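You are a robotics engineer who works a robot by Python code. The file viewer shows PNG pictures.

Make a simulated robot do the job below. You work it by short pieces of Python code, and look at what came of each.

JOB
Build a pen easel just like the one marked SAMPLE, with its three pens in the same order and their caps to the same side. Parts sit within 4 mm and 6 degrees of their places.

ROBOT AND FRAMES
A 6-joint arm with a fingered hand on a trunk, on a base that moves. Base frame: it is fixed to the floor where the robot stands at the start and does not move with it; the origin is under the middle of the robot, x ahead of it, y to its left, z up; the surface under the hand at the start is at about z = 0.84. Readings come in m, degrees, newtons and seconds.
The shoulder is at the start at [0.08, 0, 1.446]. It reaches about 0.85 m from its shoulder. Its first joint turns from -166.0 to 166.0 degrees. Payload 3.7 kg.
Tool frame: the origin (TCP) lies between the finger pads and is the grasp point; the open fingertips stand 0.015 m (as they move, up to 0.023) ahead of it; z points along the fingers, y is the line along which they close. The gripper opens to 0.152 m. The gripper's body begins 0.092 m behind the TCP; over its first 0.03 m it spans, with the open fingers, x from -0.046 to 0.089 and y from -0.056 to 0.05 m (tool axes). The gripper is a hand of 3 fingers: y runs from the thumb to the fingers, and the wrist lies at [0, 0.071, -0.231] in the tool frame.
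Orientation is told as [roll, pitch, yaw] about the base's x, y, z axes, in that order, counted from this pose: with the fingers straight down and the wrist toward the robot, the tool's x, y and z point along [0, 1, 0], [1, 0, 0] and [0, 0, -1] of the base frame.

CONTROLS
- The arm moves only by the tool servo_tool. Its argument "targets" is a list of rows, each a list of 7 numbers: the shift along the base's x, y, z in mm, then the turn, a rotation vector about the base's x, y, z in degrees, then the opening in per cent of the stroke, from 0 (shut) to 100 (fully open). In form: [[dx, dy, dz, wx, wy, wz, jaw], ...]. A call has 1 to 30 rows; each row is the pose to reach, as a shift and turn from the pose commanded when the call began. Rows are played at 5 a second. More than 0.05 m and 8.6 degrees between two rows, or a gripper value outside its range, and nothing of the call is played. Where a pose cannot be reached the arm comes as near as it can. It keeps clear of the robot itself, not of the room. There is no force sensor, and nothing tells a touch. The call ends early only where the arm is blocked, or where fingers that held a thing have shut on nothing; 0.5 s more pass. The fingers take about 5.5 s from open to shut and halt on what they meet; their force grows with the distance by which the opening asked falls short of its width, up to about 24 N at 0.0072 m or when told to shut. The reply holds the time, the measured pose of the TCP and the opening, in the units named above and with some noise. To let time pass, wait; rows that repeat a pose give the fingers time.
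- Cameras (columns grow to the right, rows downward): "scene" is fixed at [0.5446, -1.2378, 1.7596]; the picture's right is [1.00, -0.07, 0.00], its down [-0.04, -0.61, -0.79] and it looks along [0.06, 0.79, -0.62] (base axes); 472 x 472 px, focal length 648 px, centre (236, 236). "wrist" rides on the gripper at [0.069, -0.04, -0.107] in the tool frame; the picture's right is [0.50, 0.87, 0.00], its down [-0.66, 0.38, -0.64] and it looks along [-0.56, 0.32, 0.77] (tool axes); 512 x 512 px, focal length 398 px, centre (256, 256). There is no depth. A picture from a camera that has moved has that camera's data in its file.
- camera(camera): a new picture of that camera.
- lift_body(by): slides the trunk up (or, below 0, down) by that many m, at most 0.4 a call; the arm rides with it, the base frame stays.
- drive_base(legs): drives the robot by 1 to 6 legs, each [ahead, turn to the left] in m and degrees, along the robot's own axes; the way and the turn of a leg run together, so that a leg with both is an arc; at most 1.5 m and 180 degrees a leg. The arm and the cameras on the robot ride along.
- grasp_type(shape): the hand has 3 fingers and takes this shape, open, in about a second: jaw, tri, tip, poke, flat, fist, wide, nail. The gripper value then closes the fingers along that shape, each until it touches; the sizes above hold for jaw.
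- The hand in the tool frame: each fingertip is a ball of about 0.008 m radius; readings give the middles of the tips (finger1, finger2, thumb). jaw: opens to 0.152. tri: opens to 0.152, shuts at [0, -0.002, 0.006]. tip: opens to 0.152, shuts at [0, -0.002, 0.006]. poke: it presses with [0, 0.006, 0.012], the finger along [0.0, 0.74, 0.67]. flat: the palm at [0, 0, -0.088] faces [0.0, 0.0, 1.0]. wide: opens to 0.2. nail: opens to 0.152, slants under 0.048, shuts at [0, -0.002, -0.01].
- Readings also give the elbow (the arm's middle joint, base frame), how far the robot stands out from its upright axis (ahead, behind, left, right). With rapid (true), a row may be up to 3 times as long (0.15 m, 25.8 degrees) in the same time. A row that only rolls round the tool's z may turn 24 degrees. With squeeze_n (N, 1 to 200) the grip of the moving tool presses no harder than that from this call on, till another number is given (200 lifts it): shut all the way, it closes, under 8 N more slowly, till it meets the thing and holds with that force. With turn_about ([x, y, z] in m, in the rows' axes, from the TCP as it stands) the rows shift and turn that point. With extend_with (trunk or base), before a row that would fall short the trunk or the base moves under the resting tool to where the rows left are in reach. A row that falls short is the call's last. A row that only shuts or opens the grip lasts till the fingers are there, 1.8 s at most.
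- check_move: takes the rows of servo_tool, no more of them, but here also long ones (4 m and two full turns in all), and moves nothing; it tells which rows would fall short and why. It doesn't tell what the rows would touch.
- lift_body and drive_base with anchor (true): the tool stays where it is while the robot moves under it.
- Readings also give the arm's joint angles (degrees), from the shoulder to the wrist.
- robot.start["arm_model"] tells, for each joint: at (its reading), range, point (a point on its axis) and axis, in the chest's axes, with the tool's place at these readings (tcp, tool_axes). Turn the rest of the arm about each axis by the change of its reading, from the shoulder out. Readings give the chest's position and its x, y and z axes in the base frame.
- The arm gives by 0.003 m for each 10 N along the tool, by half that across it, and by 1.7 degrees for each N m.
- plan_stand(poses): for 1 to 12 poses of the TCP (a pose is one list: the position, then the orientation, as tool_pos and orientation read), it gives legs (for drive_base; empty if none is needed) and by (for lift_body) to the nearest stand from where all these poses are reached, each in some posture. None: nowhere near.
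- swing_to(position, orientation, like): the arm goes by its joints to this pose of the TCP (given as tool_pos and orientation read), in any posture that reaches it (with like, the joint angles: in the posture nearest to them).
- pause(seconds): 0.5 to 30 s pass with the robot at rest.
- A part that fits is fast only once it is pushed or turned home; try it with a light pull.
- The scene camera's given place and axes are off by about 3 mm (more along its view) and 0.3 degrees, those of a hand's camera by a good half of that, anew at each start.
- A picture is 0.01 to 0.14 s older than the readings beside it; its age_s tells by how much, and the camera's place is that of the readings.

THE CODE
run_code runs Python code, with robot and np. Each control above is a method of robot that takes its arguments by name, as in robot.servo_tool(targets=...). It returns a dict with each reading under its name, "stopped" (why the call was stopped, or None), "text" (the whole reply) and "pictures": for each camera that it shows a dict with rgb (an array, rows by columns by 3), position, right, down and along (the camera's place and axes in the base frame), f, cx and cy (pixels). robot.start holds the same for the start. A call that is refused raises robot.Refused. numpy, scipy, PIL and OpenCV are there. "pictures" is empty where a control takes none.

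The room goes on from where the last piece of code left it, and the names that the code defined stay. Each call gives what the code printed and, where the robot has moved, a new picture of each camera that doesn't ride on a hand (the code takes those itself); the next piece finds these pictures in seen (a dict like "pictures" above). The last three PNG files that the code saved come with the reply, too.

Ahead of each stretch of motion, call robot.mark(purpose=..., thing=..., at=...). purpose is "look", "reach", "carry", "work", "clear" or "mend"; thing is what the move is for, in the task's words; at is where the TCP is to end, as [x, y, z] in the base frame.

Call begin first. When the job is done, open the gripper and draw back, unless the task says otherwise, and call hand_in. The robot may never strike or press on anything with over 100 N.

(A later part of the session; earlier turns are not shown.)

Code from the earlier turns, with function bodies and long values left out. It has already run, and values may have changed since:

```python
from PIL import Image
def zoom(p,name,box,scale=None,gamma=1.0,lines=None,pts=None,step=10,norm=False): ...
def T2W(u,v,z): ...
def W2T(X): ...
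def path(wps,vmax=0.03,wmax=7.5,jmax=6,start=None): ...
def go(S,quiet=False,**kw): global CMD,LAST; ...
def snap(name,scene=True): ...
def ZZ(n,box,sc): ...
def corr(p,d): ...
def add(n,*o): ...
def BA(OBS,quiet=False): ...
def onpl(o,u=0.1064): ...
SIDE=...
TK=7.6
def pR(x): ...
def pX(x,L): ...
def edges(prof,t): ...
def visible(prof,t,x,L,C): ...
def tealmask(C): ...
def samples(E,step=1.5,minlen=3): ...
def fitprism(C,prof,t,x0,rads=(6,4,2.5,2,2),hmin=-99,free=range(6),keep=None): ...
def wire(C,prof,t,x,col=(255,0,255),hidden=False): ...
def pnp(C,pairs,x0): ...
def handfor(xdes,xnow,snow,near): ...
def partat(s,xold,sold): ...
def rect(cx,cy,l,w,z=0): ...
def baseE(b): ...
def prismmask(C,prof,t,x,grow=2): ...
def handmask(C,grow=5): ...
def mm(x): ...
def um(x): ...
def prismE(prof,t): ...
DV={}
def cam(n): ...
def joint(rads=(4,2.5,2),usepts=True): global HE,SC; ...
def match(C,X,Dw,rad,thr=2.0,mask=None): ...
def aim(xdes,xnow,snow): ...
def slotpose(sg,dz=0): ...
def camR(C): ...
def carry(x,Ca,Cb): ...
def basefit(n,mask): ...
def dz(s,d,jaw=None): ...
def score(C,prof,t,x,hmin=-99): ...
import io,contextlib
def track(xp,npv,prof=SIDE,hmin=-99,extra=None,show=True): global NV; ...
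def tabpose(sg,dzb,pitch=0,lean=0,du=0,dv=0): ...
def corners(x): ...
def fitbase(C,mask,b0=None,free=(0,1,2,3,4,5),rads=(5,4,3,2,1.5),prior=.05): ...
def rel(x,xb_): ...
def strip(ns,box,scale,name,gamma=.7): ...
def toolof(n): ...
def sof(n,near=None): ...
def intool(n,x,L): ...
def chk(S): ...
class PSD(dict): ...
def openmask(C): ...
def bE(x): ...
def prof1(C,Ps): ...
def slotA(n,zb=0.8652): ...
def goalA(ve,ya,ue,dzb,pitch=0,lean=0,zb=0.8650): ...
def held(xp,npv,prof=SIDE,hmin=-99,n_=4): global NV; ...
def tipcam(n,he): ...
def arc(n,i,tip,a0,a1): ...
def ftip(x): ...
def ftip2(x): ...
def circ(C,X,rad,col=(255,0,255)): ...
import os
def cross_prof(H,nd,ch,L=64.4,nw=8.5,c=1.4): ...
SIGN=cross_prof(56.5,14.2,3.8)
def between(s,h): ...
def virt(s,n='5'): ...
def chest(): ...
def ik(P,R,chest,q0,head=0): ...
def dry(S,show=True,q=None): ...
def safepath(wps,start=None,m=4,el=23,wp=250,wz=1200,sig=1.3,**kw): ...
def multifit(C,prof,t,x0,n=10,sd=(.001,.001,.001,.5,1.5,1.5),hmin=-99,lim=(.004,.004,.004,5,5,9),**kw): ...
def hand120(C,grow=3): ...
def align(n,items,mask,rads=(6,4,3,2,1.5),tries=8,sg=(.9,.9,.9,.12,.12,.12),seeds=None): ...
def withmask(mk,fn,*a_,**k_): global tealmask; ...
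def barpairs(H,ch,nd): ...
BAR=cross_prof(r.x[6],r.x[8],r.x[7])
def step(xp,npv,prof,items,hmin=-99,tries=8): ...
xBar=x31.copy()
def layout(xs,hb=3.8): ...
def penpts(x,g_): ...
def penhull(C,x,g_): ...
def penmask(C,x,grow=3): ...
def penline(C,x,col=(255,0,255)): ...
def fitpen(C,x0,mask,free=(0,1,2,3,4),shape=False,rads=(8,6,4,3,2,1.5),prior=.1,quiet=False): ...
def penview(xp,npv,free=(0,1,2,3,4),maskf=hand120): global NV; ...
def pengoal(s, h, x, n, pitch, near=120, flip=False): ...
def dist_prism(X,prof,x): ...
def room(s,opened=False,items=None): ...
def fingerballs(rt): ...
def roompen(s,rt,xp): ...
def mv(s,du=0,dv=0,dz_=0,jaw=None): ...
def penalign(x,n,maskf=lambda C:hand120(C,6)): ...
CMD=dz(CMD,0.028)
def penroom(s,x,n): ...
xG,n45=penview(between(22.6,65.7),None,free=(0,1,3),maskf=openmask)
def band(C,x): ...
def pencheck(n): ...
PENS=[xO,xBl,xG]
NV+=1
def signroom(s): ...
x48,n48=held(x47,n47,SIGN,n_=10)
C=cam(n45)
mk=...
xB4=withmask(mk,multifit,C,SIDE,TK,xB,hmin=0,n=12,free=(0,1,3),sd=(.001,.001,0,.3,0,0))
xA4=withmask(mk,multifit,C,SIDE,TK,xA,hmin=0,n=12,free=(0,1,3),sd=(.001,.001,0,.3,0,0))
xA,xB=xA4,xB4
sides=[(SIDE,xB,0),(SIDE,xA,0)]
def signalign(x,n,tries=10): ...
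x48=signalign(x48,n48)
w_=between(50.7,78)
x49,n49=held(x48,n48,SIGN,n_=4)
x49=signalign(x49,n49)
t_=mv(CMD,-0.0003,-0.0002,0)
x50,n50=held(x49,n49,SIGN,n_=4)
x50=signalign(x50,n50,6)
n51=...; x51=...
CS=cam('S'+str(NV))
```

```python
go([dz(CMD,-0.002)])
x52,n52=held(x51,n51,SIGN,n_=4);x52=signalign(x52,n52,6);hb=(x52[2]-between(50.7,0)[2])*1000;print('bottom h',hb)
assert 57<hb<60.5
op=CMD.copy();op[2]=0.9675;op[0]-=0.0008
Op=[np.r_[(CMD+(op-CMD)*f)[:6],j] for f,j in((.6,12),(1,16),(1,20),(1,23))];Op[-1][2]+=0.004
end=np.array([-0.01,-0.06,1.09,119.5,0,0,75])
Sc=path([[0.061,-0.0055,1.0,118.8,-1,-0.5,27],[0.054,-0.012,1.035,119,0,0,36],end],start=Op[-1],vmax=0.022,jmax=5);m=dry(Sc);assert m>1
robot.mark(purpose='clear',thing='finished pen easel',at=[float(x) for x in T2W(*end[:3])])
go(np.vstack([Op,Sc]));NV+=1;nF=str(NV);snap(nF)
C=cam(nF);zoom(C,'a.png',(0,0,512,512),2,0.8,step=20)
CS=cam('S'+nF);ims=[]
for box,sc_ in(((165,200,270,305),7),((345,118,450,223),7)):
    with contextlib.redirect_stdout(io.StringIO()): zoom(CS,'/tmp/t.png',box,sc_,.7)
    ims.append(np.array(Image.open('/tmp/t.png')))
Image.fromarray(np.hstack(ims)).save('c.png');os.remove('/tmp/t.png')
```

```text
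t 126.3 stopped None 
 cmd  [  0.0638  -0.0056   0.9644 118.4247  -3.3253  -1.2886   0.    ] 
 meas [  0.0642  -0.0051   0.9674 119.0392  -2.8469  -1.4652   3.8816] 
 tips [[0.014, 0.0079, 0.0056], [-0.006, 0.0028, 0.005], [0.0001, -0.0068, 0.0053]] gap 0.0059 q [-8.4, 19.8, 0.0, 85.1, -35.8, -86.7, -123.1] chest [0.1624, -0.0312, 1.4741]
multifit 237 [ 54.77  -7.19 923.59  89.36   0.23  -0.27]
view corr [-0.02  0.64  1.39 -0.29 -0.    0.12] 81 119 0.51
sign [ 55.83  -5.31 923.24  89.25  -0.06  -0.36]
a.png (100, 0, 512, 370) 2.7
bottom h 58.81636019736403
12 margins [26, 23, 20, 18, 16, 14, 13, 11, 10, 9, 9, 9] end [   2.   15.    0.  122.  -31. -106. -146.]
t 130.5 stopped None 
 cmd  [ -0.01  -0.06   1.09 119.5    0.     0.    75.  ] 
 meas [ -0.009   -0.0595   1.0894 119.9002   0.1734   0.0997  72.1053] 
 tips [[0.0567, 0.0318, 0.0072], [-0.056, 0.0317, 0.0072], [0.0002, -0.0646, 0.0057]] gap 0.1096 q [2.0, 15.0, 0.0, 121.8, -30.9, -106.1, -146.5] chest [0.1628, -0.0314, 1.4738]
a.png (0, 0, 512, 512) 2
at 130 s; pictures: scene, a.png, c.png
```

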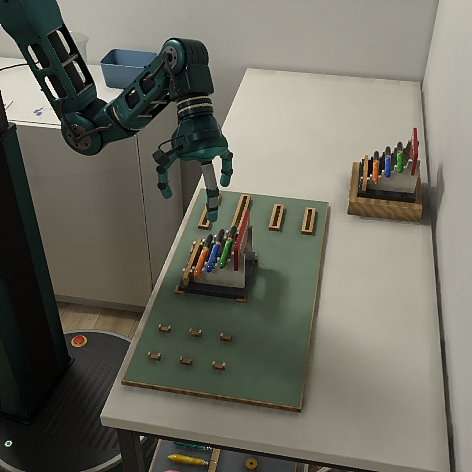

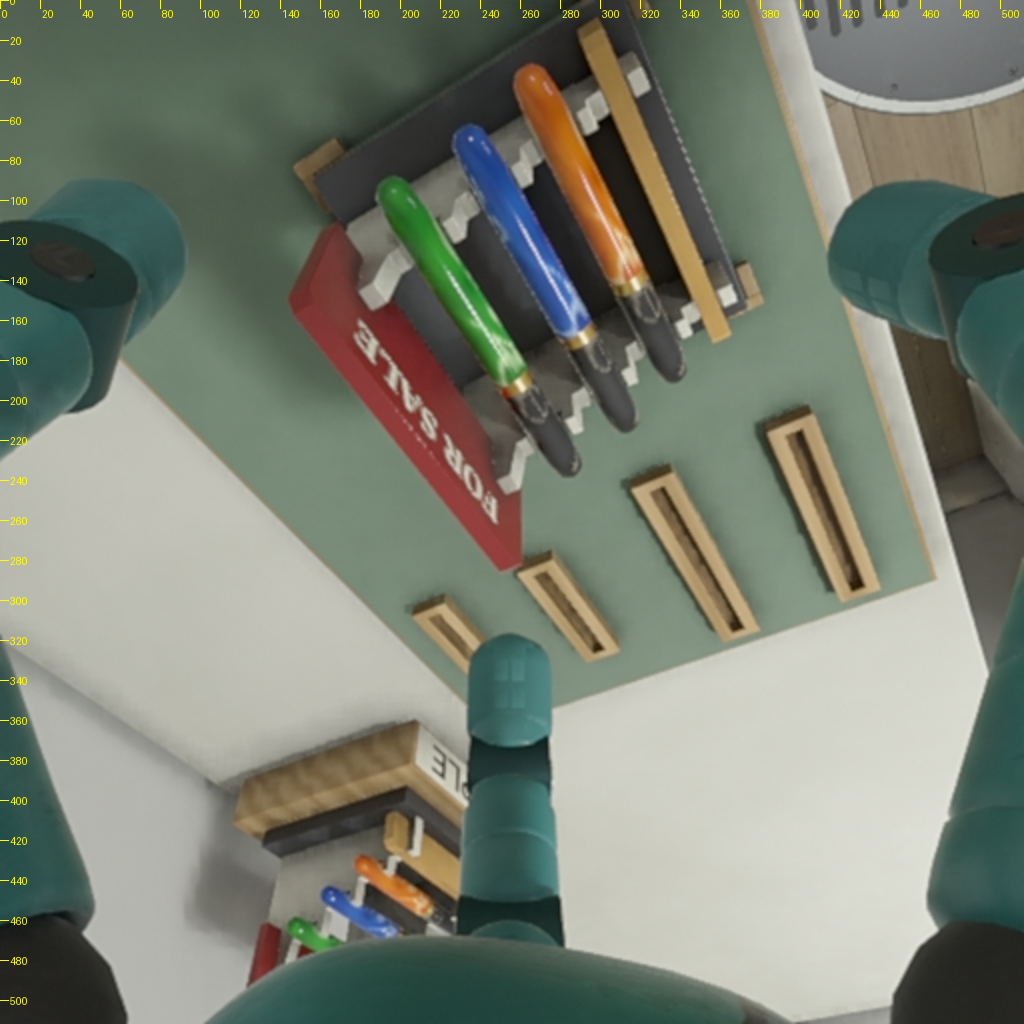

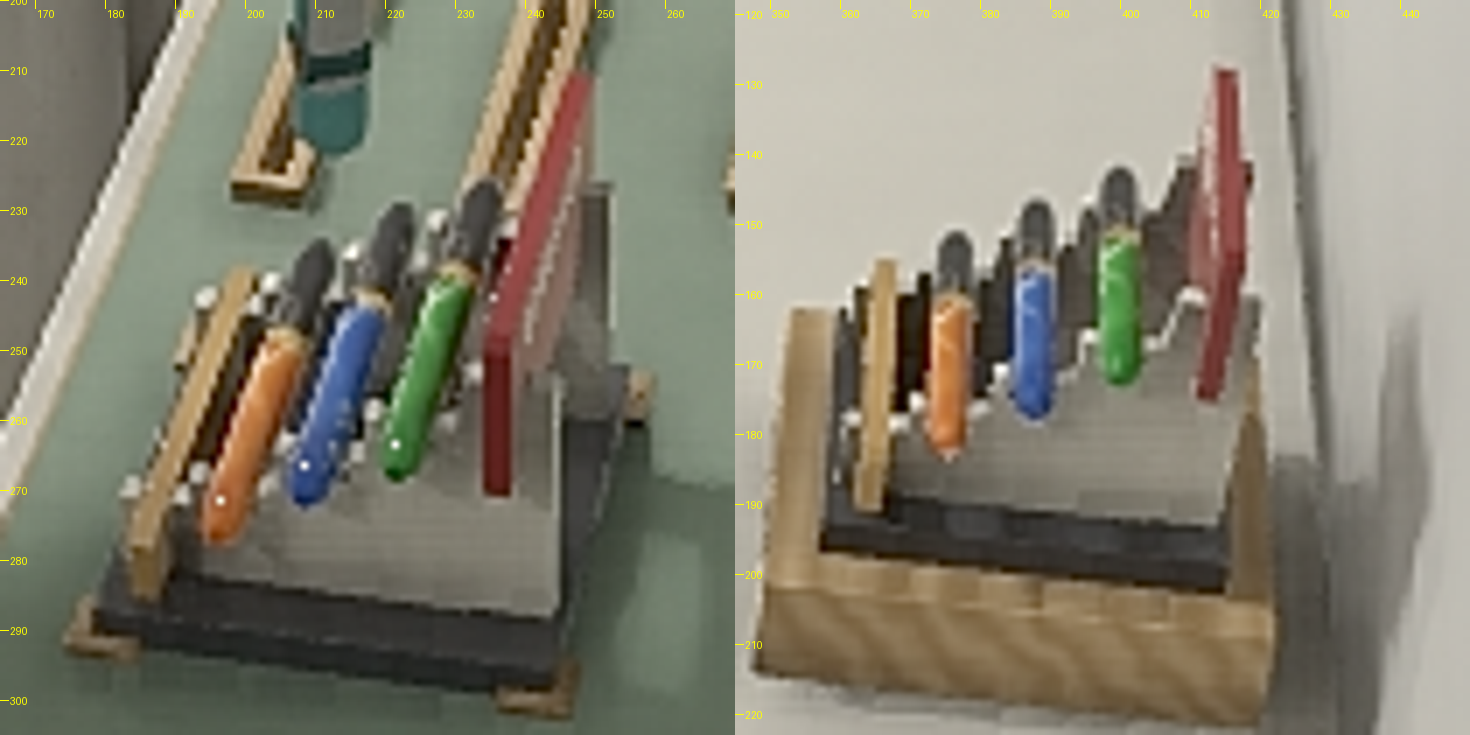

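```python
from PIL import Image
r1=robot.camera(camera="scene"); r2=robot.camera(camera="wrist")
a=r1["pictures"]["scene"]["rgb"]; b=r2["pictures"]["wrist"]["rgb"]
Image.fromarray(np.uint8(a)).resize((944,944),Image.LANCZOS).save("final_scene.png")
Image.fromarray(np.uint8(b)).resize((1024,1024),Image.LANCZOS).save("final_wrist.png")
print(r2["text"][:900])
```

```text
taken
at 130 s; pictures: final_scene.png, final_wrist.png
```

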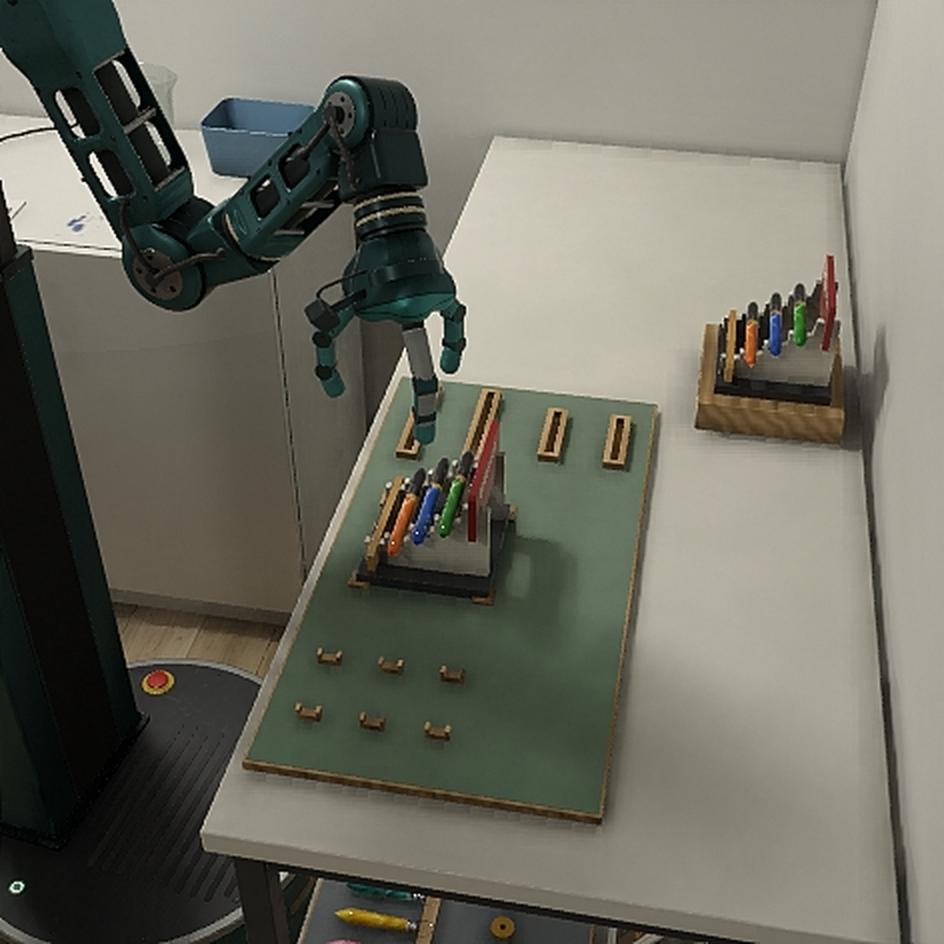

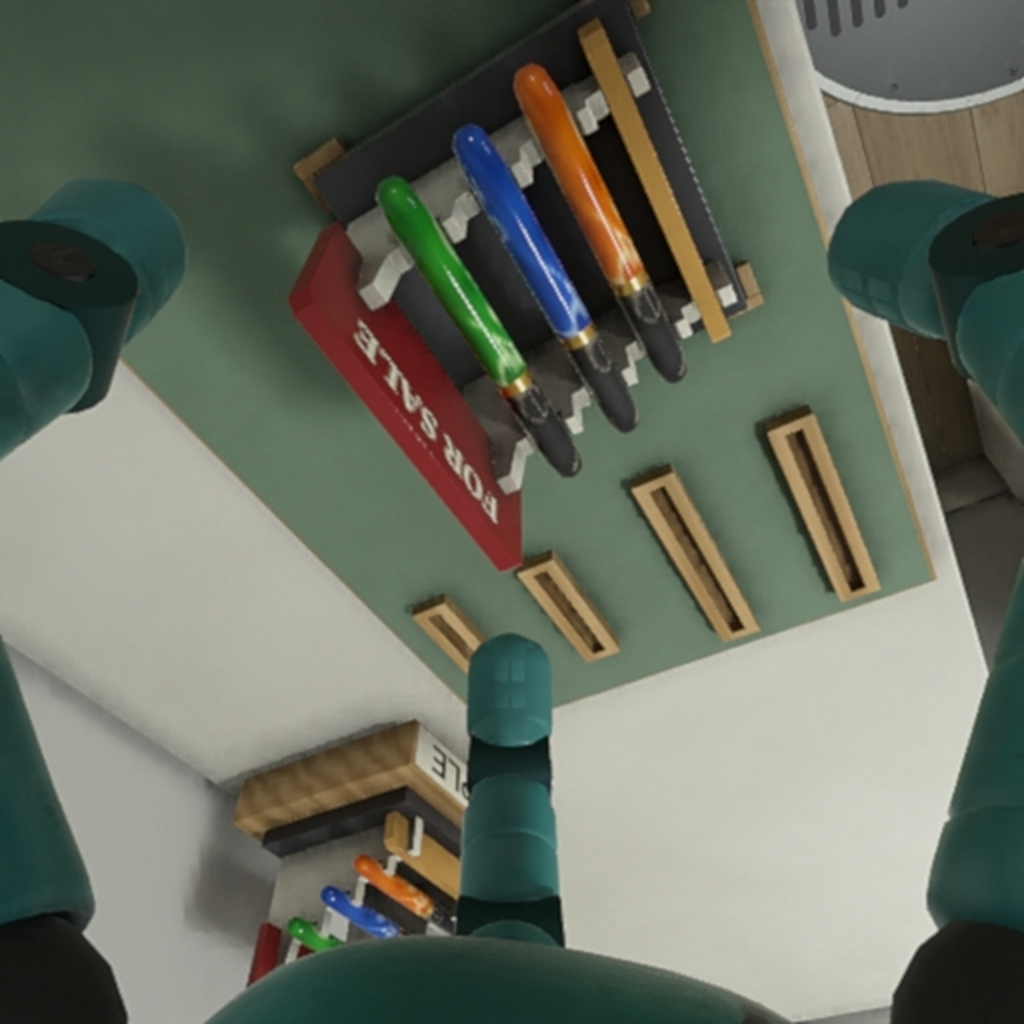

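Request:
hand_in()

```text
Handed in.
```

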